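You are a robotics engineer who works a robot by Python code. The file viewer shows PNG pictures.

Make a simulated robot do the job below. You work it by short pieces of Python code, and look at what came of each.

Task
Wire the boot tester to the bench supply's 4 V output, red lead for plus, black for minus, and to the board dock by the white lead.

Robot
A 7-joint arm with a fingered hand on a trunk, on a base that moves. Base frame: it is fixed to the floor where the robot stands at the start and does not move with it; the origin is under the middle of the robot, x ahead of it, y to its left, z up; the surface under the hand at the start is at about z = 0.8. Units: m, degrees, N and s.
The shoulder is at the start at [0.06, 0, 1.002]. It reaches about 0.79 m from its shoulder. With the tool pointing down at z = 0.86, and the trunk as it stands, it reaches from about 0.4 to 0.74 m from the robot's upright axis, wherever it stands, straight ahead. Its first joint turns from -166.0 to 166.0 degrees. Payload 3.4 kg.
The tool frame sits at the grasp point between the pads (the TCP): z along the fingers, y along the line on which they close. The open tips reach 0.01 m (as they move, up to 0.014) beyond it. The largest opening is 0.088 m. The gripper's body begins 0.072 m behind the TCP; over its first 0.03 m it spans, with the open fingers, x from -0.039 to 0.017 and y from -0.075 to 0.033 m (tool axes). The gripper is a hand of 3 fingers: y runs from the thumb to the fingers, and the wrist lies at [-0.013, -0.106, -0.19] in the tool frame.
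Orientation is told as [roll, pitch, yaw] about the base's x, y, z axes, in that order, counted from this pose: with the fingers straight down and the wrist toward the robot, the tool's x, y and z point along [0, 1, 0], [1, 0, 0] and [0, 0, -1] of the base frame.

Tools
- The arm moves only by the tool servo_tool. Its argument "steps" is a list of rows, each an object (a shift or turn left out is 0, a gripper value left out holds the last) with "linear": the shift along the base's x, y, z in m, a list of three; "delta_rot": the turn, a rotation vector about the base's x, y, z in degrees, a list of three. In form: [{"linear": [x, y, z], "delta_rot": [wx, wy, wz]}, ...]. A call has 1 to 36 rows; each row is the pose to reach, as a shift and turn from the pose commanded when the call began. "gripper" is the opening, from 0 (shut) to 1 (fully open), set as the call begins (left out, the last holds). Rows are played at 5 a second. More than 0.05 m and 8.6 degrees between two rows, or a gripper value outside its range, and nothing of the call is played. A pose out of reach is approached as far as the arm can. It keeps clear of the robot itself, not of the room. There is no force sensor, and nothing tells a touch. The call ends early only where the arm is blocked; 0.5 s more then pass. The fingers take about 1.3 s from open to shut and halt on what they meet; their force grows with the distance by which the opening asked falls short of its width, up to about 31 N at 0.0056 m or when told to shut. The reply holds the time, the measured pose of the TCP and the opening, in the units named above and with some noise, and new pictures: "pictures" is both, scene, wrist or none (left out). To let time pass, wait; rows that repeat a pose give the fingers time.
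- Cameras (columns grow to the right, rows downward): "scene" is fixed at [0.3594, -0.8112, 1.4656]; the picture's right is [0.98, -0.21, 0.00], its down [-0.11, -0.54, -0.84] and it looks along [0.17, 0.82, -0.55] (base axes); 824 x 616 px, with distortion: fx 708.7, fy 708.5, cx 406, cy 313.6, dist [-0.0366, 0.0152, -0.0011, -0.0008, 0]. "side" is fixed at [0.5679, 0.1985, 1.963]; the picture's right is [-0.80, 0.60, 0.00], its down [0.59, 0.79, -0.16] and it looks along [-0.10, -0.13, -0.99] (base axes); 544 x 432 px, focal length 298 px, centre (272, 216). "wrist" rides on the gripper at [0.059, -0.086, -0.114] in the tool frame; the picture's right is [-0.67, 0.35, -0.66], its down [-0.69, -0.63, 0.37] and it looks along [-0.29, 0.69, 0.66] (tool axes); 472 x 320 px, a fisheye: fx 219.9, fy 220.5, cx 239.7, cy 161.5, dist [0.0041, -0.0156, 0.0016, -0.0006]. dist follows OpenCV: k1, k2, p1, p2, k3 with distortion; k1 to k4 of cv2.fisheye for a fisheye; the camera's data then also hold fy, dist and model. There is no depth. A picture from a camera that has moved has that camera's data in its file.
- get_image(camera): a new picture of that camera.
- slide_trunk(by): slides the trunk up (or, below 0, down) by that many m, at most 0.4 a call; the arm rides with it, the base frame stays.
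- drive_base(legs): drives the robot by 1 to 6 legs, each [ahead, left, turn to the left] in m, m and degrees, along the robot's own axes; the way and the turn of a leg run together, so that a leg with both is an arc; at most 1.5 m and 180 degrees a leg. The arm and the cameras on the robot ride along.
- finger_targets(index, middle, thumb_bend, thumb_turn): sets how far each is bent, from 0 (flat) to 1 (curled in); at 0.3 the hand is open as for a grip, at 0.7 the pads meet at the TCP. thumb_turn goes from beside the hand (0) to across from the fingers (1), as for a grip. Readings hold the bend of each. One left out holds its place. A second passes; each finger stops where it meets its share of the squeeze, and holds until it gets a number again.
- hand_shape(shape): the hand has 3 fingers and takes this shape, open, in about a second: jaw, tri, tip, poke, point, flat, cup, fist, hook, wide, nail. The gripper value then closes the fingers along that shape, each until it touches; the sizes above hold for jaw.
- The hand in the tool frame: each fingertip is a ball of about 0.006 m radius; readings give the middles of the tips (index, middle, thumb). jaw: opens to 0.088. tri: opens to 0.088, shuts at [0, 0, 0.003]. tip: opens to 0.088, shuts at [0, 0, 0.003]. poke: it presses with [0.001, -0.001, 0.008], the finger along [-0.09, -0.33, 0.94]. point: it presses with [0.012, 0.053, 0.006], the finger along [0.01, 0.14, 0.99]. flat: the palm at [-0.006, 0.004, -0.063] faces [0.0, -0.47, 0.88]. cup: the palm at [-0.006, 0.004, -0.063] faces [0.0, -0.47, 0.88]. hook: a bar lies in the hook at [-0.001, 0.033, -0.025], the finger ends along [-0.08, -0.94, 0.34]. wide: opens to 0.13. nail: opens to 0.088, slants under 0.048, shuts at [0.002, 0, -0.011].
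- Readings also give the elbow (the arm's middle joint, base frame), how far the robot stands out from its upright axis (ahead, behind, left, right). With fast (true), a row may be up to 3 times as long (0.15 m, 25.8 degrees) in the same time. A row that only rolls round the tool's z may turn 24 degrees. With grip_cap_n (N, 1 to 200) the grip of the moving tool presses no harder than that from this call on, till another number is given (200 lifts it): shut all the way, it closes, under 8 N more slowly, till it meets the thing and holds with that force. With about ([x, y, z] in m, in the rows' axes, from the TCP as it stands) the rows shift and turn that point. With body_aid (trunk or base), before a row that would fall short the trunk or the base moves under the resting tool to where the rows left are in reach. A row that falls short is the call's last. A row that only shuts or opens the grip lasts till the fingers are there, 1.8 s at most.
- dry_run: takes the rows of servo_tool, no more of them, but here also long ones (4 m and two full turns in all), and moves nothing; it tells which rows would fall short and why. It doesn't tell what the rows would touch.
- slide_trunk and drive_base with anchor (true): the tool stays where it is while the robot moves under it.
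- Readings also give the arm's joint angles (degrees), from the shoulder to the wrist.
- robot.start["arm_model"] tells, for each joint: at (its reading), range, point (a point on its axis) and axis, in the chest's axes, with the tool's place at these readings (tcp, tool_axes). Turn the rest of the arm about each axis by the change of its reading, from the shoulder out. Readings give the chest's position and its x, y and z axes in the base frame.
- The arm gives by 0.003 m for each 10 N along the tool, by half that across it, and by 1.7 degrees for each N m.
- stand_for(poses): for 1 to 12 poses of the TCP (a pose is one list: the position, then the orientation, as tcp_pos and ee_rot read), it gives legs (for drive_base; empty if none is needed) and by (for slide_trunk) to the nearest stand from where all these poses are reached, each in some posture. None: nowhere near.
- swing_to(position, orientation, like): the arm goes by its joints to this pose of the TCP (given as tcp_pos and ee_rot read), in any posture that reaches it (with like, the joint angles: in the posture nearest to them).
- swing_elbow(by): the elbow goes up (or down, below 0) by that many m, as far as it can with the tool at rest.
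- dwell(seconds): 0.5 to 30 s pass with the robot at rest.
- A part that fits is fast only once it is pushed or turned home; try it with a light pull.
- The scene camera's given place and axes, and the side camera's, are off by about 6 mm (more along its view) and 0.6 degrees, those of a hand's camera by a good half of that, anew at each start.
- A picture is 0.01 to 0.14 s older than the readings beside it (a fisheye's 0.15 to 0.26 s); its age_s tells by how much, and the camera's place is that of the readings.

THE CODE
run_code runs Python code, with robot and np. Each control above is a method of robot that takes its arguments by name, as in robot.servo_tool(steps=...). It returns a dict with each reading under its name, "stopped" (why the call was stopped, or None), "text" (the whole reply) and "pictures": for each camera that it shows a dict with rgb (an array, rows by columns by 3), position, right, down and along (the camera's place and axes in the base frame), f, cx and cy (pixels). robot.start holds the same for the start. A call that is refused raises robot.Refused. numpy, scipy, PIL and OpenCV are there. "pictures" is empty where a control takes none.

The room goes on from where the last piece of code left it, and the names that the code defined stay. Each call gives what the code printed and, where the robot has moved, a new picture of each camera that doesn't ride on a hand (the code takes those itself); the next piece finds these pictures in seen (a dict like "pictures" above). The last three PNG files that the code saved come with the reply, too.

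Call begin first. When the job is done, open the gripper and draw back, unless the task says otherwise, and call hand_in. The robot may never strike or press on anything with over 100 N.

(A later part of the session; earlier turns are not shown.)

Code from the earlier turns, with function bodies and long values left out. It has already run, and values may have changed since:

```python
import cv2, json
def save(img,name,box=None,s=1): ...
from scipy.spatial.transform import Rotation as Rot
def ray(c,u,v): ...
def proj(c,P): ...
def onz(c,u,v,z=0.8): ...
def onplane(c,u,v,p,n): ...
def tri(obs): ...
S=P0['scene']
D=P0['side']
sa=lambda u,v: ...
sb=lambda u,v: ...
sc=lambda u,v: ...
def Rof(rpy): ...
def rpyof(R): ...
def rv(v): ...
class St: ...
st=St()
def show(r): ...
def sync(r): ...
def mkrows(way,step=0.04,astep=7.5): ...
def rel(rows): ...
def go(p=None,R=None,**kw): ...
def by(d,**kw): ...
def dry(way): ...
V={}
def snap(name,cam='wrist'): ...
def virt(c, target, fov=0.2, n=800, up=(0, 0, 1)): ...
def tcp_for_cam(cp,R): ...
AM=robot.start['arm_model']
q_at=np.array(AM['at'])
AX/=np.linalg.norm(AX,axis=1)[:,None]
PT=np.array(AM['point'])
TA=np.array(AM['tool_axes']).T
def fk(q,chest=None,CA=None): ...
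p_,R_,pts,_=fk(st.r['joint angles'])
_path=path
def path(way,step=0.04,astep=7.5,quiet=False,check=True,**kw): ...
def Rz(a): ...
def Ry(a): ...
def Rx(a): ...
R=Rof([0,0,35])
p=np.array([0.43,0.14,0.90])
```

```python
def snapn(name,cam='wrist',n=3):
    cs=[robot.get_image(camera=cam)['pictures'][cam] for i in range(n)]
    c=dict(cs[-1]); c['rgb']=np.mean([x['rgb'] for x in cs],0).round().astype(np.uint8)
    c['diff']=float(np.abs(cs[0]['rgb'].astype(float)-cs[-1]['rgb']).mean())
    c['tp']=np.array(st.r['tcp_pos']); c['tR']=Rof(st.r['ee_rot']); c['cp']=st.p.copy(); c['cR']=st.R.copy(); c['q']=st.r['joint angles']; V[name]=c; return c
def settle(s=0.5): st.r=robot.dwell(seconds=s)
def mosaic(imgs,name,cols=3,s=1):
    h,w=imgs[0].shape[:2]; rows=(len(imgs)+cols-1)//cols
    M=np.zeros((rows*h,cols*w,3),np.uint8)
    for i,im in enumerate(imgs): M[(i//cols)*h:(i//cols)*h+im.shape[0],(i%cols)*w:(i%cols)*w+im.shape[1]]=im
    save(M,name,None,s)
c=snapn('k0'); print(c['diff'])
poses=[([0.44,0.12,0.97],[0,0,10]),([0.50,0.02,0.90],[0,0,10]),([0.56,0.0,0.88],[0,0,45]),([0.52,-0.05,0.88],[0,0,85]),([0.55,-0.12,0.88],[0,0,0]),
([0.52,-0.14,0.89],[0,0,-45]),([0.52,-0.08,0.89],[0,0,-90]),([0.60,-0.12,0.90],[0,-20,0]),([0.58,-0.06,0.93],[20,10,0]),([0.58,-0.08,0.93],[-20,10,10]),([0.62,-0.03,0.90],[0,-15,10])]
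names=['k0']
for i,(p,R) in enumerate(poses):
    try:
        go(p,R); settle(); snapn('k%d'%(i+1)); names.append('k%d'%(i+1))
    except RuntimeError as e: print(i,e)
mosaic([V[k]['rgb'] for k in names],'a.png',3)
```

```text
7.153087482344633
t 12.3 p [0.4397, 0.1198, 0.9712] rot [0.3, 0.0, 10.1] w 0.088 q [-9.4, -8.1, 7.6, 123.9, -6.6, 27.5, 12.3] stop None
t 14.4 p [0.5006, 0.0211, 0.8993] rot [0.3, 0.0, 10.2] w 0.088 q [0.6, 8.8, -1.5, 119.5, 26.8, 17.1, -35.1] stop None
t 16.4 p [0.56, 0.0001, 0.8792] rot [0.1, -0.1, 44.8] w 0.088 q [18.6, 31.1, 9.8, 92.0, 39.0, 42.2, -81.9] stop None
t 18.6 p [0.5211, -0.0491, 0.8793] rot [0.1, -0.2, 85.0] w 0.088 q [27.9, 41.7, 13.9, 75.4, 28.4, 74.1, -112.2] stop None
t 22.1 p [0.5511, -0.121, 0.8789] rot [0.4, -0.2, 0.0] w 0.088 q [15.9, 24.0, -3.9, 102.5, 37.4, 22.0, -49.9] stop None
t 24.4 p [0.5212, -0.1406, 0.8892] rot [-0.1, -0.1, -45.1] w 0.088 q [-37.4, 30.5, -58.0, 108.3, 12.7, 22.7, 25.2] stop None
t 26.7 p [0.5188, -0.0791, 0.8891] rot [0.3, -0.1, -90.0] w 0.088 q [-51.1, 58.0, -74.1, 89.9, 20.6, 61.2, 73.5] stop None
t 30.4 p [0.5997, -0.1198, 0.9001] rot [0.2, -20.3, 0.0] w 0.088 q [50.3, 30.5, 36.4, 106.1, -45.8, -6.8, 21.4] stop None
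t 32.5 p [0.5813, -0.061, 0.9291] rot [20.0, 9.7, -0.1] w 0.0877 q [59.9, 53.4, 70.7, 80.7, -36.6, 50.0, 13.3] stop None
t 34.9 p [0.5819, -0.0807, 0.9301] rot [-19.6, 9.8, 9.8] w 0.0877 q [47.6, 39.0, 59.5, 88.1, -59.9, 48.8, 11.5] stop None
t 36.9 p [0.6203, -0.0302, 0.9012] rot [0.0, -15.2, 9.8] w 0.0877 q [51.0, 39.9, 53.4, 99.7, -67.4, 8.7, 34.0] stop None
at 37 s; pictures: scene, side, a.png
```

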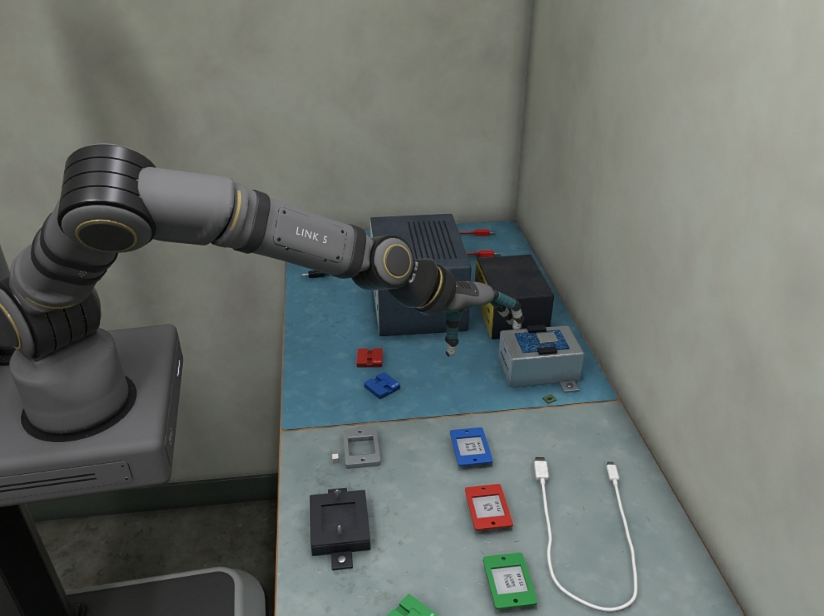

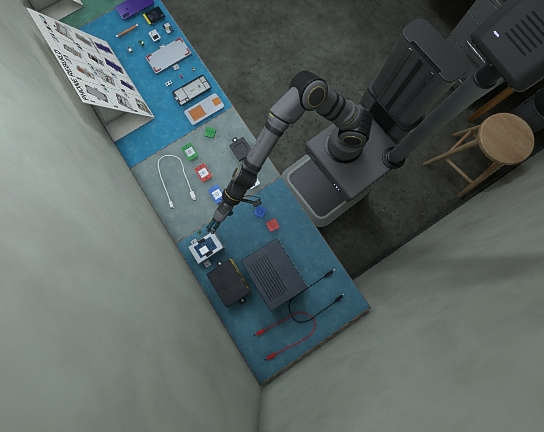

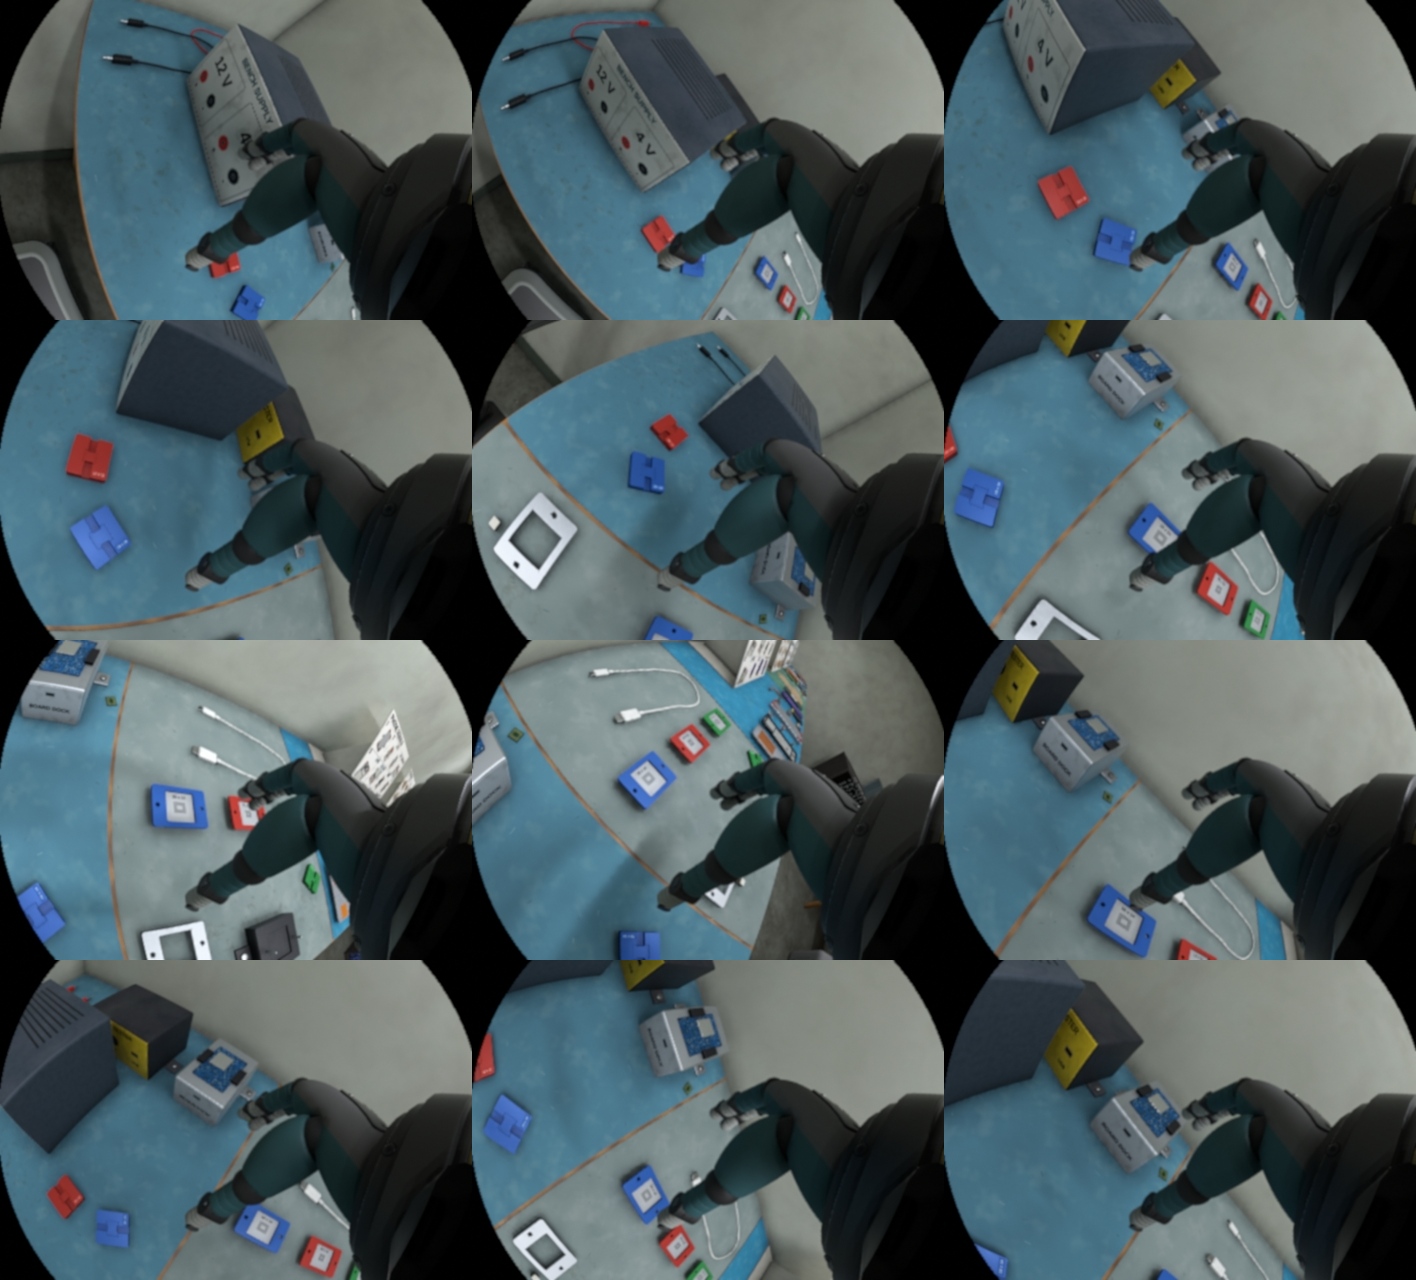

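```python
def mo(u,v):
    i=int(v//320)*3+int(u//472); return (V['k%d'%i],u%472,v%320)
F={}
init=dict(
chip=([mo(288,568),mo(1158,424),mo(111,701),mo(516,734),mo(1108,797),mo(687,1088)],'z'),
dock=([mo(1115,379),mo(51,692),mo(1062,748),mo(1129,1134),mo(660,1043)],'x'),
tusb=([mo(1170,82),mo(261,435),mo(1014,686),mo(1068,1053)],'x'),
s4r=([mo(222,143),mo(625,143),mo(1035,63)],'x'),
s4k=([mo(232,177),mo(643,169),mo(1045,94)],'x'),
s12r=([mo(203,76),mo(594,85)],'x'),
s12k=([mo(210,101),mo(607,107)],'x'),
bh1=([mo(157,804),mo(632,790),mo(1102,903),mo(1142,516)],'z'),
bh2=([mo(202,810),mo(660,768),mo(1143,940)],'z'),
fh1=([mo(554,515),mo(160,943),mo(533,1234)],'z'),
fh2=([mo(516,565),mo(199,940),mo(557,1266)],'z'),
)
for k,(o,n) in init.items():
    p,e=tri(o); F[k]=dict(p=p,n=n); print(k,p,e)
ta=np.radians(-4.3); EX=np.array([np.cos(ta),np.sin(ta),0]);EY=np.array([-np.sin(ta),np.cos(ta),0]);EZ=np.array([0,0,1.])
def axes(n): return (-EY,-EX) if n=='z' else (-EY,-EZ)
def patch(c,p,n,half=0.015,res=0.0003,ax=None):
    a,b=ax if ax is not None else axes(n); 
    hx,hy=(half,half) if np.isscalar(half) else half
    gx=np.arange(-round(hx/res),round(hx/res)+1)*res; gy=np.arange(-round(hy/res),round(hy/res)+1)*res
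    U,Vv=np.meshgrid(gx,gy); P=np.array(p)+U[...,None]*a+Vv[...,None]*b
    m=proj(c,P.reshape(-1,3)).reshape(U.shape+(2,)).astype(np.float32)
    return cv2.remap(np.asarray(c['rgb']),m[...,0],m[...,1],cv2.INTER_CUBIC)
V['S0']=dict(S)
vs=names+['v1','v2','S0']
ims=[]
for k in F:
    for v in vs: 
        im=patch(V[v],F[k]['p'],F[k]['n']); im[50,:5]=255; im[:5,50]=255; ims.append(im)
mosaic(ims,'a.png',len(vs))
```

```text
chip [ 0.71   -0.0675  0.8042] [array([1.8, 2.4]), array([-0. ,  0.1]), array([-1.9, -0.1]), array([-2.3,  2.8]), array([-0.6,  0.1]), array([1. , 1.2])]
dock [0.6635 0.0042 0.8433] [array([ 1.9, -0.1]), array([-4.3,  3.2]), array([ 0.8, -1.2]), array([-3. ,  2.1]), array([4.2, 1. ])]
tusb [0.6777 0.117  0.84  ] [array([-0.3,  0.3]), array([-0.6,  1. ]), array([ 0.6, -1. ]), array([-0. , -0.8])]
s4r [0.5116 0.2092 0.8314] [array([0.6, 1. ]), array([ 1.2, -2.2]), array([-2.6,  1.9])]
s4k [0.5034 0.1655 0.8354] [array([0.5, 0.7]), array([-0.2, -0.8]), array([-0.6,  0.5])]
s12r [0.5121 0.3035 0.8423] [array([1.7, 1.1]), array([-1.8, -0.3])]
s12k [0.5118 0.265  0.8387] [array([1.7, 1.1]), array([-1.8, -0.4])]
bh1 [ 0.5783 -0.1203  0.8133] [array([-1.9, -1. ]), array([0.1, 1.9]), array([ 1.2, -0.2]), array([1.7, 1.4])]
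bh2 [ 0.574  -0.1789  0.8042] [array([-2. ,  1.3]), array([-0.2,  0.2]), array([ 3.1, -0.3])]
fh1 [ 0.4415 -0.0936  0.812 ] [array([5.4, 9.6]), array([-4.5,  9.4]), array([2.4, 3.6])]
fh2 [ 0.431  -0.1447  0.796 ] [array([2., 4.]), array([-1.5,  4.4]), array([1.5, 0.4])]
at 37 s; pictures: a.png
```

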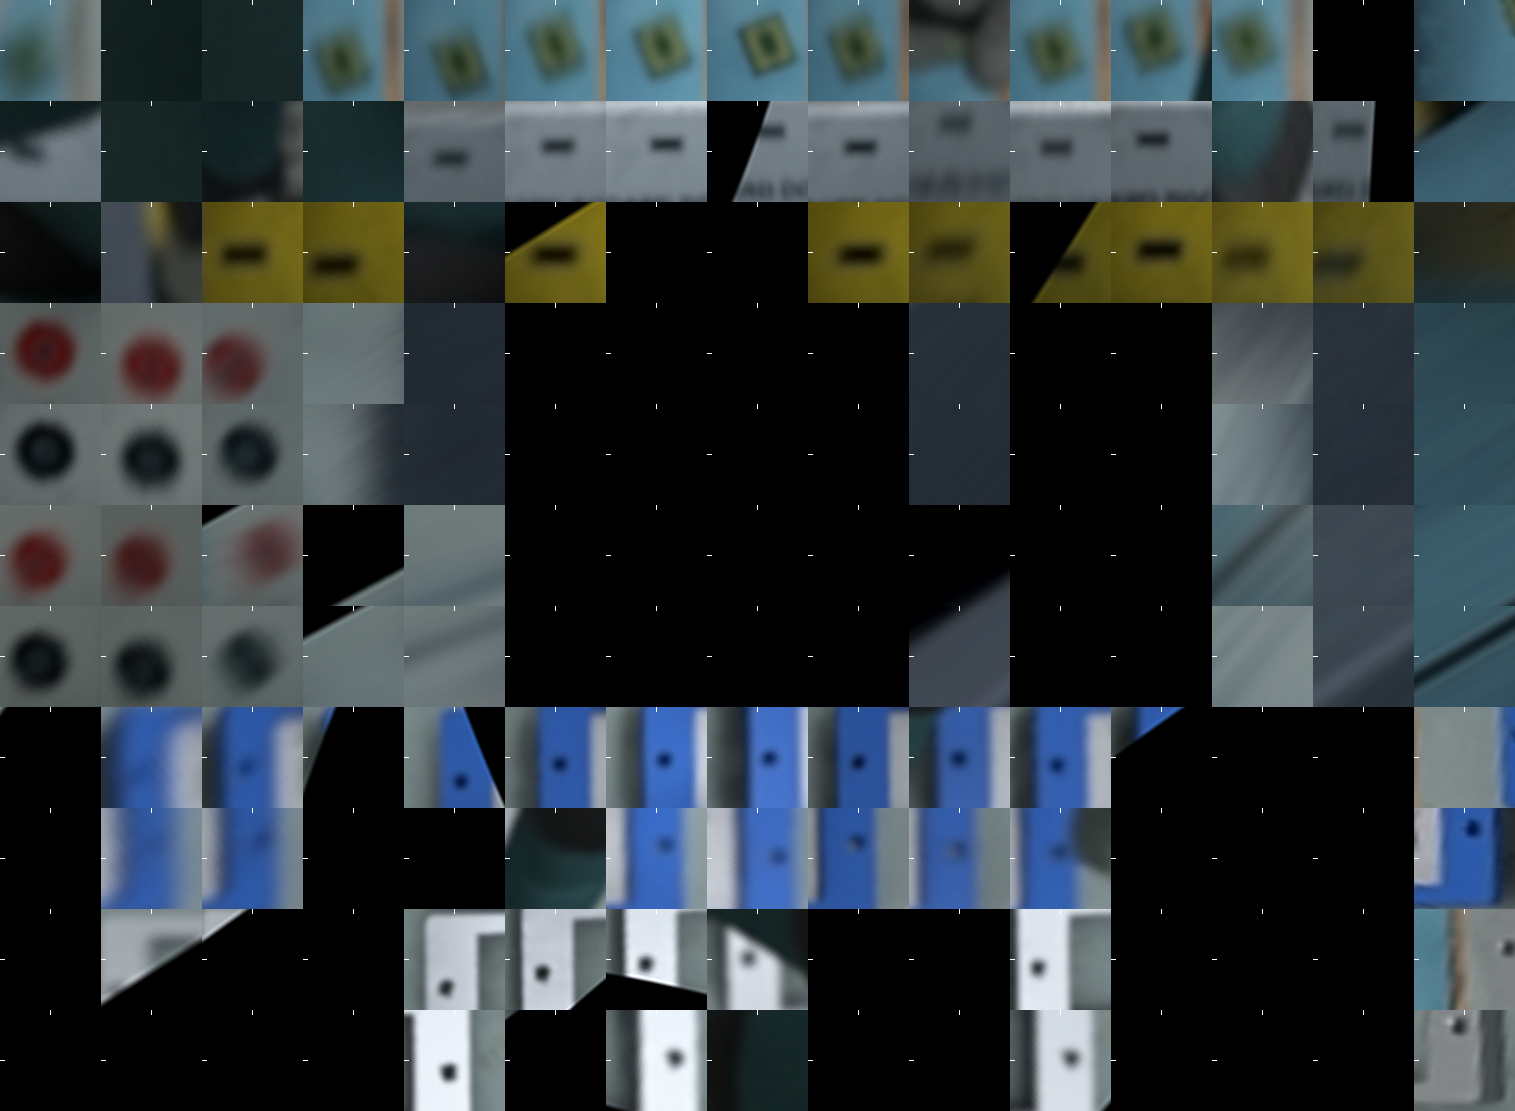

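```python
from scipy.optimize import least_squares
from scipy import ndimage as ndi
valid=dict(chip='k3 k4 k5 k6 k7 k8 k10 k11 v1',dock='k4 k5 k6 k8 k9 k10 k11 v2',tusb='k2 k3 k8 k9 k11 v1 v2',s4r='k0 k1 k2',s4k='k0 k1 k2',s12r='k0 k1',s12k='k0 k1 k2',
 bh1='k2 k4 k5 k6 k7 k8 k9 k10',fh1='k4 k5 k6 k10',fh2='k4 k6 k10')
shape=dict(chip=(.003,.0035),dock=(.0045,.0016),tusb=(.0062,.0025),s4r=(.009,.009),s4k=(.009,.009),s12r=(.009,.009),s12k=(.009,.009),bh1=(.002,.002),fh1=(.002,.002),fh2=(.002,.002))
def findblob(c,p,n,sh,search=0.01,res=0.0003,ch=None,rect=False,sign=1,ax=None,marg=0.004):
    half=search+max(sh)+marg
    im=patch(c,p,n,half,res,ax).astype(np.float32)
    g=im[...,1] if ch is None else im@np.array(ch,np.float32)
    gx=np.arange(-round((sh[0]+marg)/res),round((sh[0]+marg)/res)+1)*res; gy=np.arange(-round((sh[1]+marg)/res),round((sh[1]+marg)/res)+1)*res
    U,W_=np.meshgrid(gx,gy)
    T=((np.abs(U)<=sh[0])&(np.abs(W_)<=sh[1])) if rect else ((U/sh[0])**2+(W_/sh[1])**2<=1)
    T=-sign*ndi.gaussian_filter(T.astype(np.float32),0.001/res)
    m=cv2.matchTemplate(g,T,cv2.TM_CCOEFF_NORMED)
    cy,cx=(np.array(m.shape)-1)//2; s=int(search/res)-1
    mm=m[cy-s:cy+s+1,cx-s:cx+s+1]; iy,ix=np.unravel_index(mm.argmax(),mm.shape); iy+=cy-s;ix+=cx-s
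    def sub(a,b,c_): 
        d=a-2*b+c_; return 0.5*(a-c_)/d if d<0 else 0
    dx=ix-cx+sub(m[iy,ix-1],m[iy,ix],m[iy,ix+1]); dy=iy-cy+sub(m[iy-1,ix],m[iy,ix],m[iy+1,ix])
    a,b=ax if ax is not None else axes(n); P=np.array(p)+dx*res*a+dy*res*b
    return proj(c,P)[0],float(m[iy,ix]),P
OBS=[]
for k,s in valid.items():
    for v in s.split():
        uv,sc_,P=findblob(V[v],F[k]['p'],F[k]['n'],shape[k],search=0.011 if k!='chip' else 0.008,rect=k in('dock','tusb'),marg=0.002 if k[1]=='h' else 0.004)
        OBS.append((k,v,uv,sc_))
print([(k,v,round(s,2)) for k,v,uv,s in OBS if s<0.85])
def Rcam(c): 
    M=np.array([c['right'],c['down'],c['along']]).T; u,_,vt=np.linalg.svd(M); return u@vt
def corr(c,x):
    Rc=Rcam(c); d=dict(c); d['position']=np.array(c['position'])+Rc@x[:3]; R=Rc@Rot.from_rotvec(x[3:6]).as_matrix()
    d['right'],d['down'],d['along']=R.T; return d
keys=list(valid)
def resid(x,OBS,mode):
    C={v:corr(mode(V[v]),x[:6]) for v in set(o[1] for o in OBS)}
    return np.concatenate([proj(C[v],x[6+3*keys.index(k):9+3*keys.index(k)])[0]-uv for k,v,uv,s in OBS])
M0=np.mean([V[k]['tR'].T@Rcam(V[k]) for k in names],0);u,_,vt=np.linalg.svd(M0);M0=u@vt
T0=np.mean([V[k]['tR'].T@(V[k]['position']-V[k]['tp']) for k in names],0)
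def frm(c,p,R):
    d=dict(c); d['position']=p+R@T0; d['right'],d['down'],d['along']=(R@M0).T; return d
modes=dict(cam=lambda c:c,read=lambda c:frm(c,c['tp'],c['tR']),cmd=lambda c:frm(c,c['cp'],c['cR']))
x0=np.concatenate([np.zeros(6)]+[F[k]['p'] for k in keys])
O=[o for o in OBS if o[3]>0.7]
for mn,m in modes.items():
    s=least_squares(resid,x0,args=(O,m),loss='soft_l1',f_scale=0.3,x_scale=0.001)
    print(mn,np.sqrt(np.mean(s.fun**2)),np.median(np.abs(s.fun)),s.x[:3]*1000,np.degrees(s.x[3:6]))
    if mn=='cam': sol=s
for i,k in enumerate(keys): print(k,sol.x[6+3*i:9+3*i],[(o[1],tuple(e.round(1))) for o,e in zip(O,sol.fun.reshape(-1,2)) if o[0]==k and np.abs(e).max()>0.4])
print(T0,M0)
```

```text
[('chip', 'k5', 0.84), ('dock', 'v2', 0.84)]
cam 0.5164255546468822 0.22620551041784864 [ 3.0001  1.7746 -4.2816] [-0.0988 -0.1893  0.1097]
read 0.368478183126309 0.22672797629819286 [ 4.5757  0.5745 -4.8531] [-0.1692 -0.337   0.0691]
cmd 0.4300904355807206 0.17505578826776969 [ 6.5669  0.9543 -5.5204] [-0.018  -0.3701  0.3637]
chip [ 0.7159 -0.0695  0.8005] [('k3', (np.float64(0.8), np.float64(0.1))), ('k4', (np.float64(-0.2), np.float64(-0.6))), ('k5', (np.float64(-0.3), np.float64(0.5))), ('k7', (np.float64(-0.7), np.float64(0.3))), ('k8', (np.float64(1.1), np.float64(-0.1))), ('k10', (np.float64(0.7), np.float64(0.1))), ('k11', (np.float64(-0.4), np.float64(-0.1))), ('v1', (np.float64(0.0), np.float64(0.5)))]
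dock [0.6696 0.0049 0.8404] [('k5', (np.float64(-0.4), np.float64(0.5))), ('k8', (np.float64(0.9), np.float64(-0.3))), ('k9', (np.float64(0.4), np.float64(0.8))), ('k10', (np.float64(0.5), np.float64(-0.4))), ('k11', (np.float64(-0.6), np.float64(-0.2))), ('v2', (np.float64(-0.1), np.float64(2.0)))]
tusb [0.6774 0.1192 0.8397] [('k2', (np.float64(-1.0), np.float64(-0.1))), ('k3', (np.float64(0.4), np.float64(-0.1))), ('k8', (np.float64(0.2), np.float64(-0.5))), ('k9', (np.float64(0.6), np.float64(0.8))), ('k11', (np.float64(-0.9), np.float64(-0.4))), ('v2', (np.float64(-0.0), np.float64(0.6)))]
s4r [0.5028 0.2045 0.8422] [('k1', (np.float64(1.3), np.float64(-0.4)))]
s4k [0.499  0.1631 0.842 ] [('k1', (np.float64(1.1), np.float64(-0.6)))]
s12r [0.5099 0.3038 0.8439] [('k1', (np.float64(0.8), np.float64(0.1)))]
s12k [0.5084 0.2637 0.8418] [('k1', (np.float64(1.2), np.float64(-0.3)))]
bh1 [ 0.5762 -0.1247  0.8102] [('k2', (np.float64(-0.8), np.float64(-0.1))), ('k4', (np.float64(-0.0), np.float64(-0.6))), ('k5', (np.float64(-0.6), np.float64(-0.1))), ('k6', (np.float64(0.5), np.float64(0.2))), ('k8', (np.float64(1.3), np.float64(-0.1))), ('k10', (np.float64(0.5), np.float64(0.2)))]
fh1 [ 0.4331 -0.0919  0.805 ] [('k5', (np.float64(-0.2), np.float64(-1.1)))]
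fh2 [ 0.4292 -0.1462  0.8043] []
[ 0.0592 -0.0863 -0.1134] [[-0.6697 -0.6855 -0.2858]
 [ 0.348  -0.6296  0.6947]
 [-0.6561  0.3657  0.6601]]
at 37 s; pictures: none, as the robot has not moved
```

```python
def poses3(c):
    Rc=Rcam(c)@M0.T; pc=np.array(c['position'])-Rc@T0
    return [(pc,Rc),(c['tp'],c['tR']),(c['cp'],c['cR'])]
def blend(c,wp,wr):
    L=poses3(c); p=sum(w*l[0] for w,l in zip(wp,L)); Rr=L[1][1]
    dv=sum(w*Rot.from_matrix(l[1]@Rr.T).as_rotvec() for w,l in zip(wr,L))
    return p,Rot.from_rotvec(dv).as_matrix()@Rr
for k in names:
    L=poses3(V[k]); print(k,(L[0][0]-L[2][0])*1000,(L[1][0]-L[2][0])*1000,Rot.from_matrix(L[0][1]@L[2][1].T).as_rotvec(degrees=True).round(2),Rot.from_matrix(L[1][1]@L[2][1].T).as_rotvec(degrees=True).round(2))
O=[o for o in OBS if o[1] not in('v1','v2')]
def r2(x):
    w=x[-4:]; m=lambda c:frm(c,*blend(c,[w[0],w[1],1-w[0]-w[1]],[w[2],w[3],1-w[2]-w[3]]))
    return resid(x[:-4],O,m)
s=least_squares(r2,np.concatenate([sol.x,[.33]*4]),loss='soft_l1',f_scale=0.3,x_scale=np.r_[[.001]*len(sol.x),[.1]*4])
print(np.sqrt(np.mean(s.fun**2)),np.median(np.abs(s.fun)),s.x[:3]*1000,np.degrees(s.x[3:6]),s.x[-4:])
for i,k in enumerate(keys): print(k,s.x[6+3*i:9+3*i],[(o[1],e.round(1).tolist()) for o,e in zip(O,s.fun.reshape(-1,2)) if o[0]==k and np.abs(e).max()>0.4])
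```

```text
k0 [ 1.6413 -0.8125  0.036 ] [1.3 0.6 0.1] [ 0.29  0.09 -0.11] [ 0.22  0.03 -0.1 ]
k1 [-1.0475 -0.8113  0.1507] [-0.2 -0.1  1.2] [ 0.26  0.09 -0.01] [0.3  0.05 0.2 ]
k2 [ 0.429   0.4774 -0.6433] [ 0.5  1.3 -0.7] [ 0.25  0.03 -0.07] [0.3  0.05 0.2 ]
k3 [-0.3386  0.6663 -0.6585] [ 0. -0. -1.] [ 0.06  0.2  -0.06] [-0.07  0.07 -0.2 ]
k4 [ 1.0951  0.8643 -0.608 ] [ 1.1  0.9 -0.7] [ 0.23 -0.07 -0.07] [0.21 0.08 0.  ]
k5 [ 1.4024 -0.736   0.7101] [ 1.1 -1.2 -1.2] [ 0.33 -0.24  0.06] [ 0.4 -0.2  0. ]
k6 [ 1.2473 -1.1145 -0.9619] [ 1.2 -0.5 -0.9] [-0.2   0.05  0.1 ] [-0.07  0.07  0.1 ]
k7 [-1.056  -1.3166 -1.6227] [-1.2  0.8 -0.9] [ 0.   -0.3  -0.05] [-0.1 -0.3  0. ]
k8 [-0.3849  0.4322 -1.4247] [-0.3  0.1 -0.4] [ 0.38 -0.16  0.14] [ 0.38 -0.2  -0.06]
k9 [ 0.3052 -0.5244  0.9037] [ 0.8 -0.6 -0.5] [ 0.08 -0.36 -0.  ] [-0.  -0.4 -0.1]
k10 [ 1.4042  0.2662 -0.8507] [ 1.9 -0.7  0. ] [ 0.43 -0.04 -0.18] [ 0.52 -0.11 -0.29]
k11 [ 0.3755 -0.7287  0.8261] [ 0.3 -0.4  1.1] [ 0.02 -0.31 -0.21] [-0.06 -0.21 -0.23]
0.25768083041239676 0.16560604530049972 [ 4.5032  1.0771 -4.6447] [-0.1251 -0.1727  0.2051] [0.1318 0.3519 0.439  0.4008]
chip [ 0.7165 -0.0699  0.8016] []
dock [0.6698 0.0044 0.8421] []
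tusb [0.6776 0.1178 0.8421] [('k2', [-0.4, 0.3])]
s4r [0.5044 0.2058 0.842 ] []
s4k [0.5007 0.1641 0.8417] [('k1', [0.2, -0.4])]
s12r [0.5119 0.3058 0.8439] []
s12k [0.5098 0.2654 0.842 ] []
bh1 [ 0.5762 -0.1249  0.8118] [('k2', [-1.1, 0.2]), ('k5', [0.0, -0.6]), ('k6', [0.4, -0.1])]
fh1 [ 0.4329 -0.0917  0.8072] [('k5', [-0.3, -0.8]), ('k10', [-0.6, 0.5])]
fh2 [ 0.429  -0.146   0.8063] [('k10', [-0.4, 0.3])]
at 37 s; pictures: none, as the robot has not moved
```

```python
WP=[0.2,0.3,0.5];WR=[0.4,0.4,0.2]
mb=lambda c:frm(c,*blend(c,WP,WR))
s=least_squares(resid,sol.x,args=(O,mb),loss='soft_l1',f_scale=0.3,x_scale=0.001)
XC=s.x[:6].copy(); print(XC,np.sqrt(np.mean(s.fun**2)))
cov=np.linalg.inv(s.jac.T@s.jac)*0.25**2; print(np.sqrt(np.diag(cov))[:6])
for i,k in enumerate(keys): F[k]['p']=s.x[6+3*i:9+3*i].copy()
def WC(c):
    if isinstance(c,str): c=V[c]
    p,R=blend(c,WP,WR); d=corr(frm(c,p,R),XC); d['bp']=p; d['bR']=R; return d
def TC(c):
    if isinstance(c,str): c=V[c]
    return corr(frm(c,np.zeros(3),np.eye(3)),XC)
def draw(c,pts,s=3,box=None,col=(255,0,255),rad=2,lines=()):
    im=np.asarray(c['rgb']); x0=y0=0
    if box: x0,y0=box[:2]; im=im[box[1]:box[3],box[0]:box[2]]
    im=cv2.resize(im,None,fx=s,fy=s,interpolation=cv2.INTER_CUBIC)
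    f=lambda uv:(int(round(((uv[0]-x0+.5)*s-.5)*16)),int(round(((uv[1]-y0+.5)*s-.5)*16)))
    if len(pts):
        for uv in proj(c,np.array(pts)): cv2.circle(im,f(uv),int(rad*16),col,1,cv2.LINE_AA,4)
    for L in lines:
        uv=proj(c,np.array(L))
        for a,b in zip(uv[:-1],uv[1:]): cv2.line(im,f(a),f(b),col,1,cv2.LINE_AA,4)
    return im
c=TC('k8'); print(c['position'])
save(draw(c,np.array(st.r['fingertips']),5,(160,110,300,290),rad=40),'a.png')
ims=[patch(WC(v),[0.55,-0.08,0.81],'z',0.16,0.0006) for v in ['k10','k6']]+[patch(S,[0.55,-0.08,0.81],'z',0.16,0.0006),patch(D,[0.55,-0.08,0.81],'z',0.16,0.0006)]
mosaic(ims,'b.png',2)
```

```text
[ 0.0044  0.0012 -0.0045 -0.0021 -0.003   0.0037] 0.25877812083806834
[0.0004 0.0004 0.0003 0.0016 0.0015 0.0011]
[ 0.0567 -0.0886 -0.1189]
at 37 s; pictures: a.png, b.png
```

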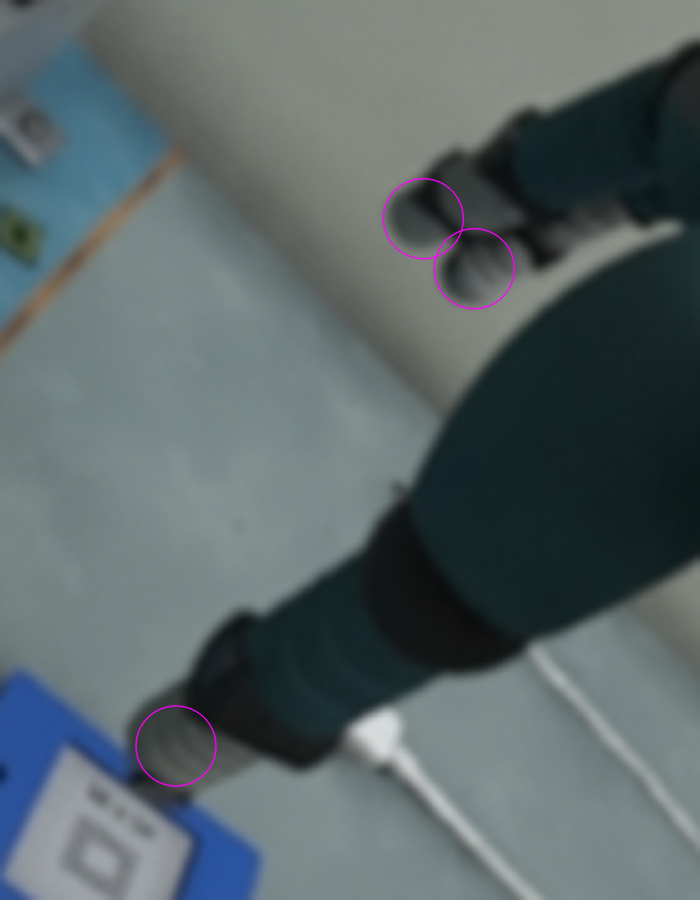

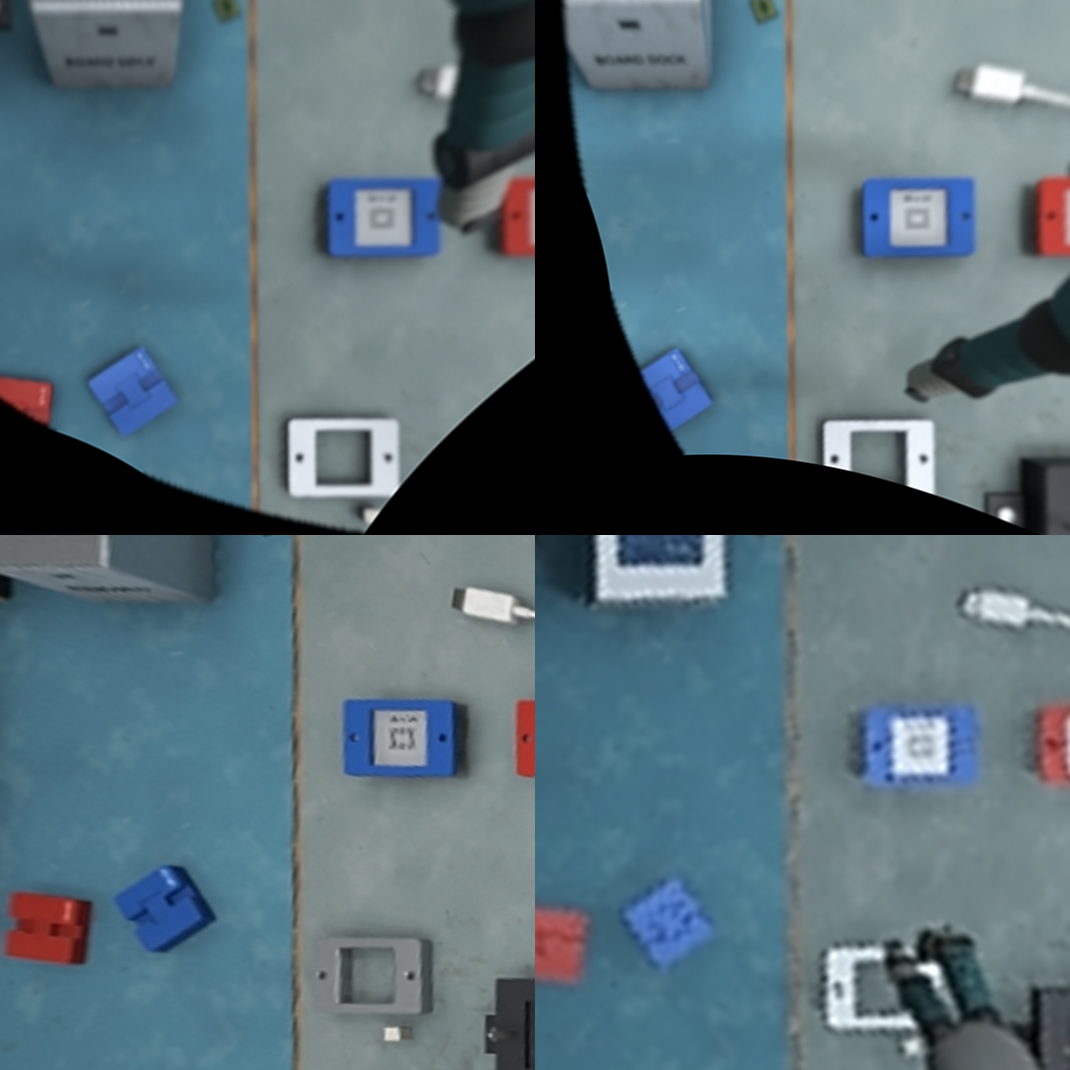

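```python
ta=np.radians(-3.8); EX=np.array([np.cos(ta),np.sin(ta),0]);EY=np.array([-np.sin(ta),np.cos(ta),0])
def grid(im,c,z,xs,ys,org,res):
    return im
# world points from wrist views: box corners
def wpt(L): return tri([(WC(v),u,w) for v,u,w in L])
h=lambda v,u,w:(v,(u+.5)/2-.5,(w+.5)/2-.5)
def m2(u,v):
    i=int(v//320)*3+int(u//472); return ('k%d'%i,u%472,v%320)
CP={}
for n,L in dict(sup_fr=[h('v1',192,258),h('v2',112,124),m2(685,163),m2(1085,50)],
  sup_br=[h('v1',436,305),h('v2',372,314),m2(288,386),m2(110,1018)],
  sup_fl=[h('v1',251,39),h('v2',268,56),h('v3',475,49),m2(605,28)],
  sup_bl=[h('v1',409,97),h('v2',402,162)],
  sup_fr0=[h('v1',174,345),h('v2',66,298),h('v3',441,411),m2(117,411)],
  t_fr=[h('v1',444,373),h('v2',372,438),m2(1033,683),m2(1097,1043),m2(147,1044)],
  t_fr0=[h('v1',392,397),h('v2',301,486),m2(1013,721),m2(1063,1088)]).items():
    CP[n],e=wpt(L); print(n,CP[n],e)
SP=[(CP['sup_fr'],sa(324,249),sb(549,434)),(CP['sup_br'],sa(603,232),sb(404,522)),(CP['sup_fl'],sa(301,83),sb(672,629)),(CP['sup_bl'],sa(547,72),sb(527,723)),(CP['t_fr'],sa(673,331),sb(358,517)),(F['chip']['p'],sa(838,626),sb(238,408))]
pS=[(p,a[1:]) for p,a,b in SP]; pD=[(p,b[1:]) for p,a,b in SP]
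ta0=np.radians(-4.3);ex0=np.array([np.cos(ta0),np.sin(ta0),0]);ey0=np.array([-np.sin(ta0),np.cos(ta0),0])
pp=lambda u,v:np.array([0.55,-0.08,0.81])-ey0*(u%535-267)*0.0006-ex0*(v%535-267)*0.0006
for k,(u,v) in dict(bh1=(354,737),fh1=(322,974),fh2=(410,975)).items(): pS.append((F[k]['p'],proj(S,pp(u,v))[0]))
for k,(u,v) in dict(bh1=(878,746),fh1=(839,988)).items(): pD.append((F[k]['p'],proj(D,pp(u,v))[0]))
def fitcam(c,prs):
    f=lambda x:np.r_[np.concatenate([proj(corr(c,x),p)[0]-uv for p,uv in prs])/0.7,x[:3]/[.006,.006,.012],x[3:]/0.01]
    s=least_squares(f,np.zeros(6),x_scale=0.001,loss='soft_l1'); print(s.x,(s.fun[:-6]*0.7).round(1)); return s.x
XS=fitcam(S,pS);XD=fitcam(D,pD)
SC=lambda c:corr(V[c] if isinstance(c,str) else c,XS)
DC=lambda c:corr(V[c] if isinstance(c,str) else c,XD)
def top(c,x0,x1,y0,y1,z,res=0.001,g=0.05):
    xs=np.arange(x1,x0,-res);ys=np.arange(y1,y0,-res);Y,X=np.meshgrid(ys,xs)
    m=proj(c,np.stack([X,Y,np.full_like(X,z)],-1).reshape(-1,3)).reshape(X.shape+(2,)).astype(np.float32)
    im=cv2.remap(np.asarray(c['rgb']),m[...,0],m[...,1],cv2.INTER_CUBIC)
    if g:
        for x in np.arange(np.ceil(x0/g-1e-6),x1/g+1e-6)*g:
            cv2.putText(im,'%.3g'%x,(0,int((x1-x)/res)),0,0.4,(255,255,0),1)
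            for y in np.arange(np.ceil(y0/g-1e-6),y1/g+1e-6)*g: cv2.drawMarker(im,(int(round((y1-y)/res)),int(round((x1-x)/res))),(255,255,0),0,5)
        for y in np.arange(np.ceil(y0/g-1e-6),y1/g+1e-6)*g: cv2.putText(im,'%.3g'%y,(int((y1-y)/res),im.shape[0]-3),0,0.4,(255,255,0),1)
    return im
save(top(DC(D),0.3,0.9,-0.45,0.6,0.805,0.0008),'a.png')
save(top(DC(D),-0.9,0.5,-0.6,0.8,0.0,0.0016,0.1),'b.png')
print('stool',onz(DC(D),505,140,0.6),onz(DC(D),425,165,0.0),onz(DC(D),460,197,0.0))
```

```text
sup_fr [0.499  0.1399 0.9202] [array([-0.6,  1.8]), array([-0.1,  0.1]), array([ 1.8, -2.2]), array([-3.2,  0.5])]
sup_br [0.6465 0.1243 0.9227] [array([-0.6, -0.2]), array([ 0.7, -1.7]), array([0.2, 2.3]), array([-0.4, -0.3])]
sup_fl [0.5185 0.3324 0.9241] [array([0.3, 0.6]), array([-0.2, -0. ]), array([ 0.5, -0.8]), array([-0.5,  0.2])]
sup_bl [0.6642 0.3231 0.9238] [array([-0.2,  0. ]), array([ 0.2, -0. ])]
sup_fr0 [0.5    0.1385 0.8036] [array([ 0.4, -0.3]), array([-0.7,  0.2]), array([-0. , -0.1]), array([ 0.1, -0. ])]
t_fr [0.6864 0.0975 0.8668] [array([-1.4, -1.7]), array([-0.5,  2.7]), array([ 2.9, -5.8]), array([-3. ,  4.1]), array([1.5, 0.1])]
t_fr0 [0.6786 0.094  0.8022] [array([-0.5, -0.5]), array([-0. ,  0.3]), array([-1.2,  0.2]), array([2.1, 0.1])]
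[-0.0044 -0.0018 -0.009   0.0053 -0.0089 -0.0044] [-0.3  0.1  0.3 -0.   0.6  0.2 -1.4 -0.7  3.8  3.1 -0.4 -0.5  0.4 -0.6 -0.4 -0.1 -0.2  0.5]
[-0.0009  0.0005 -0.0008 -0.0009  0.0034  0.0072] [ 0.2 -0.2 -0.2  0.  -0.6 -0.6 -0.1  0.6 -0.3  2.3  0.6 -0.1  0.3 -0.1  0.2 -0.3]
stool [-0.6861  0.4141  0.6   ] [-0.6736  0.3063  0.    ] [-0.7109  0.6169  0.    ]
at 37 s; pictures: a.png, b.png
```

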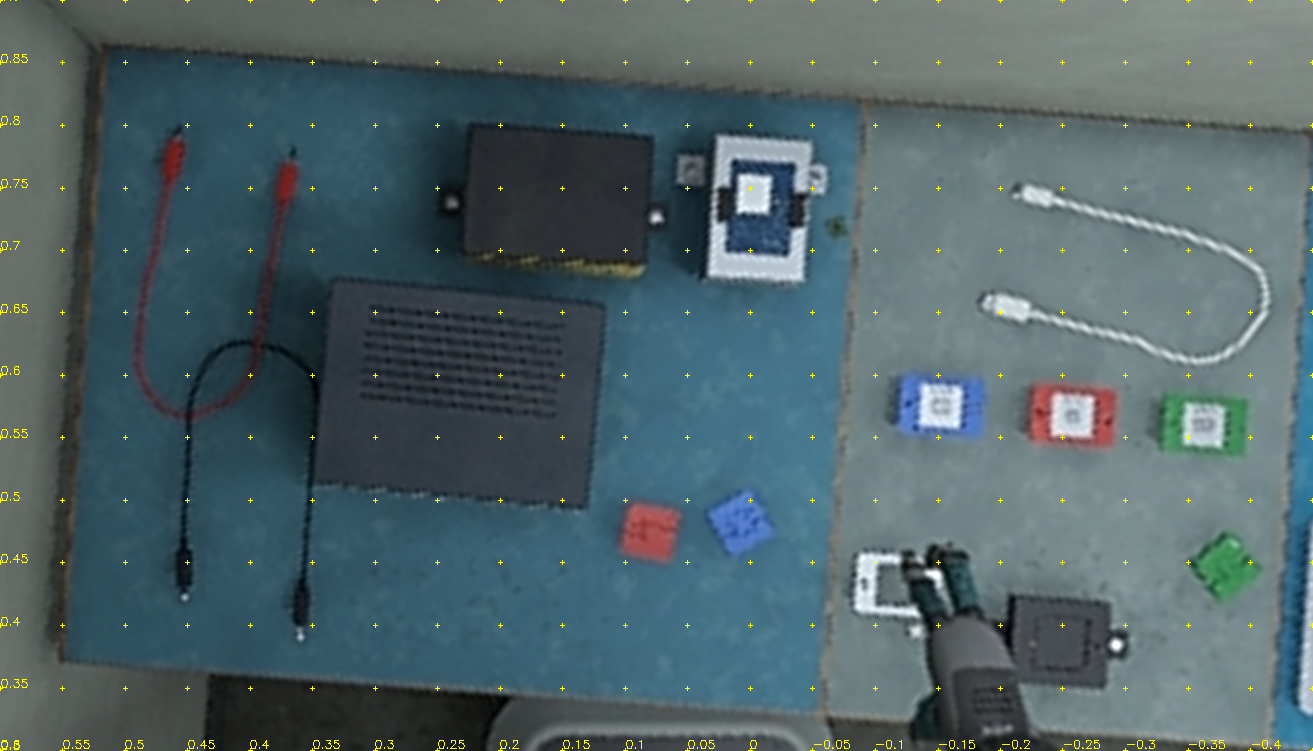

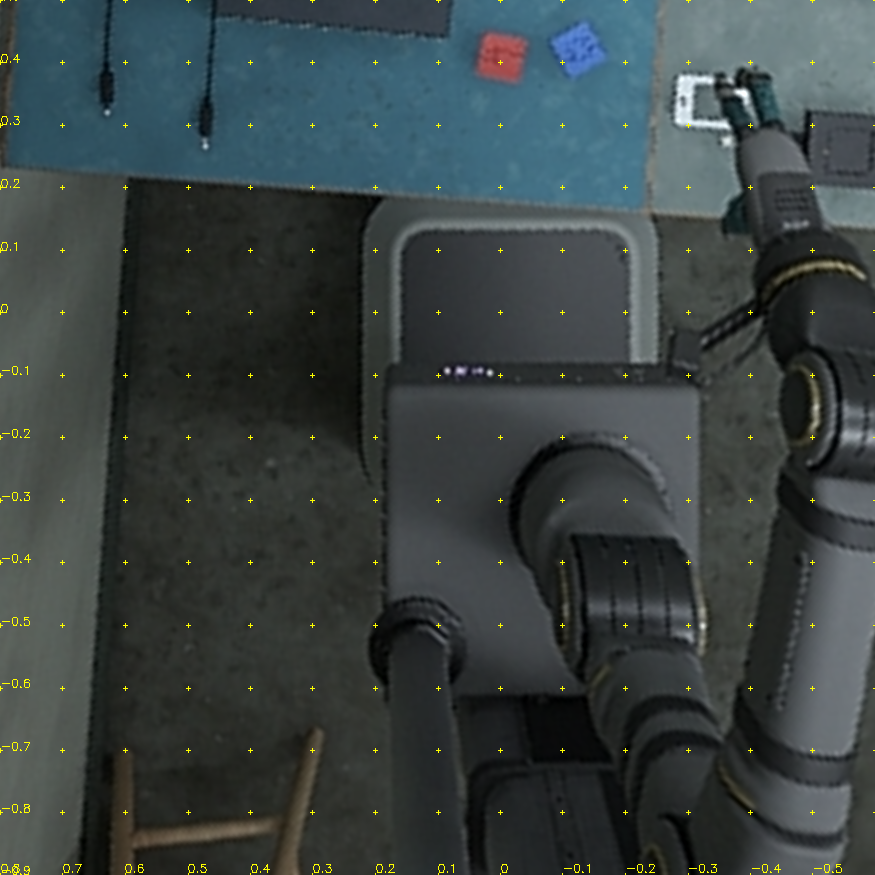

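```python
go([0.55,0.0,1.0],[0,0,10])
go([0.46,0.0,1.05],[0,0,10])
r=robot.swing_elbow(by=0.15); print(r['text']); st.r=r
def drive(legs,**kw):
    r=robot.drive_base(legs=legs,**kw); print(r['stopped'],r['robot x, y, heading'],r['chest position'],r['chest axes'][0],r['tcp_pos'],r['ee_rot']); 
    r=robot.dwell(seconds=0.5); sync(r); return r
drive([[-0.25,0.15,0]])
go(st.p+[0.03,0,-0.12],[0,0,15]); settle()
c=snapn('u1'); save(c['rgb'],'a.png',None,2)
save(virt(WC(c),[0.45,0.25,0.3],1.2)['rgb'],'b.png')
```

```text
t 38.8 p [0.5497, 0.0008, 0.9989] rot [0.2, -0.4, 9.8] w 0.0877 q [67.4, 35.1, 84.0, 97.2, -45.7, 44.2, 17.0] stop None
t 40.0 p [0.4604, -0.0001, 1.0496] rot [0.2, -0.5, 9.8] w 0.0877 q [100.9, 34.9, 117.8, 111.1, -40.8, 51.1, 17.5] stop None
time_s: 41.4
tcp_pos: [0.4599, 0.0016, 1.0506]
ee_rot: [0.3, -0.4, 9.9]
gripper_width: 0.0877
shape: jaw
bend: [0.3, 0.3, 0.3, 0.97]
fingertips: [[0.0046, 0.0492, 0.0023], [-0.0091, 0.0507, 0.0031], [0.0002, -0.0505, 0.0013]]
joint angles: [130.8, 16.1, 133.1, 110.9, -7.7, 43.2, -6.4]
elbow: [0.0442, -0.0541, 1.2582]
out of reach, approached as far as the arm can: row 1
trunk travel left (down, up): [-0.475, 0.115]
robot x, y, heading: [0.002, -0.0019, -0.2]
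stands out: [0.526, 0.245, 0.237, 0.237]
chest position: [-0.0013, 0.0009, 1.0011]
chest axes: [[1.0, 0.0, 0.0005], [0.0, 1.0, -0.0004], [-0.0005, 0.0004, 1.0]]
None [-0.2503, 0.1505, -0.0] [-0.2504, 0.1505, 1.0022] [1.0, 0.0016, 0.0001] [0.2109, 0.1519, 1.0514] [0.3, -0.4, 9.9]
t 45.5 p [0.2409, 0.1526, 0.9316] rot [0.1, 0.0, 15.1] w 0.0877 q [121.3, -11.4, 110.4, 118.0, 50.1, 31.7, -59.9] stop None
at 46 s; pictures: scene, side, a.png, b.png
```

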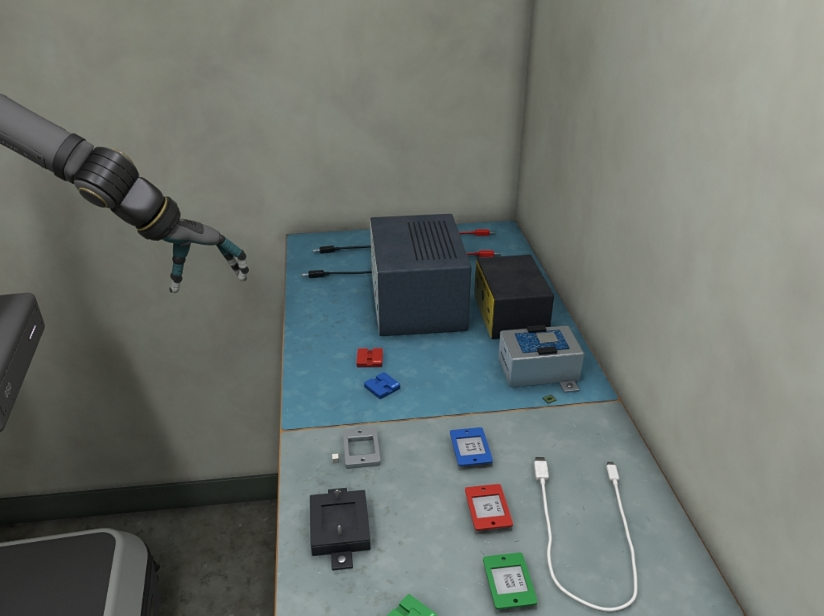

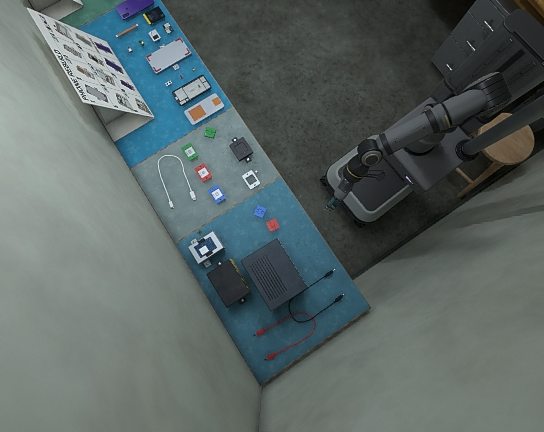

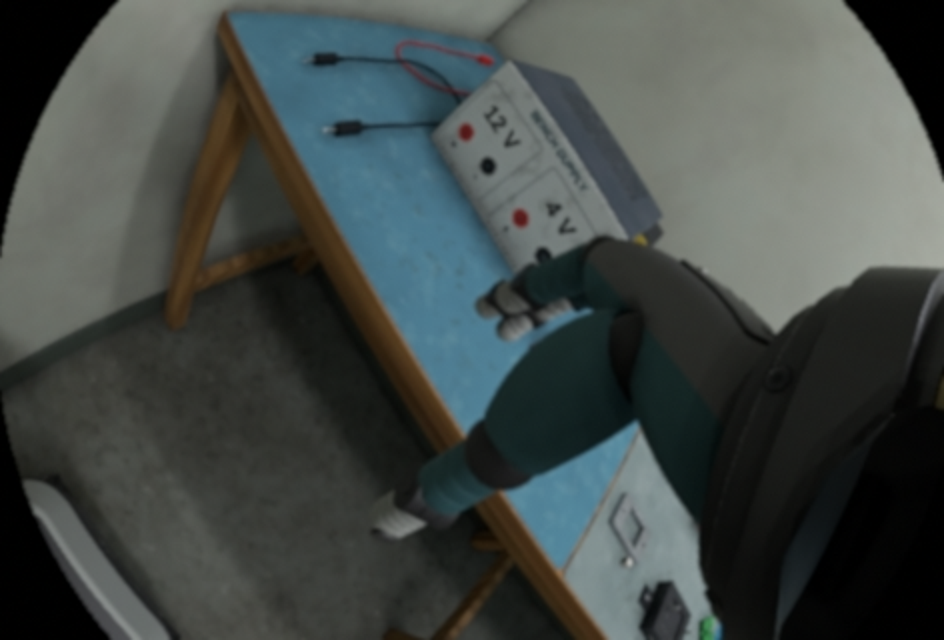

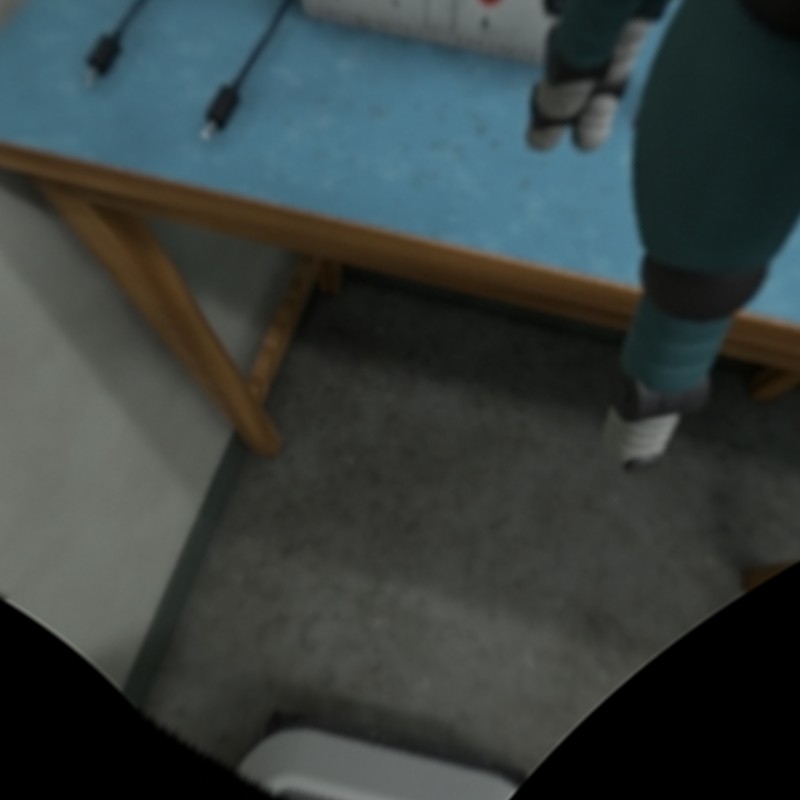

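```python
c=WC('u1')
for n,(u,v) in dict(legL=(177,324),legR=(392,636),legRb=(478,547),legLb=(297,270)).items(): print(n,onz(c,u/2,v/2,0.0))
print('edge',onz(c,224/2,17/2,0.8),onz(c,564/2,571/2,0.8))
for k in ['s4r','s12r','s12k']:
    uv,sc_,P=findblob(c,F[k]['p'],'x',shape[k]); print(k,(P-F[k]['p'])*1000,sc_)
go(st.p+[-0.02,0,0.12],[0,0,0])
drive([[0.30,0.06,0]])
r=robot.swing_to(position=[0.52,0.25,1.06],orientation=[0,0,0],like=[0,0,0,105,0,40,0]); show(r); settle(); sync(st.r)
```

```text
legL [0.4212 0.5022 0.    ]
legR [ 0.3571 -0.4388  0.    ]
legRb [ 0.7428 -0.4818  0.    ]
legLb [0.8047 0.4838 0.    ]
edge [0.3638 0.5366 0.8   ] [ 0.3313 -0.0628  0.8   ]
s4r [0.0134 0.2012 0.2172] 0.9690271019935608
s12r [ 0.0955  1.4371 -0.4294] 0.9591124653816223
s12k [0.0334 0.5024 0.5156] 0.967782735824585
t 47.6 p [0.22, 0.1526, 1.051] rot [-0.2, -0.2, -0.3] w 0.0877 q [124.6, 15.0, 130.6, 109.5, -19.7, 44.2, 13.1] stop None
None [0.0477, 0.214, 0.3] [0.0472, 0.2127, 1.0015] [1.0, 0.0065, 0.0012] [0.5182, 0.2153, 1.0529] [-0.3, -0.1, 0.1]
t 53.8 p [0.5198, 0.2504, 1.0603] rot [0.0, 0.0, 0.3] w 0.0877 q [-0.1, -8.7, 3.6, 107.5, -2.8, 44.3, 5.4] stop None
at 54 s; pictures: scene, side
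```

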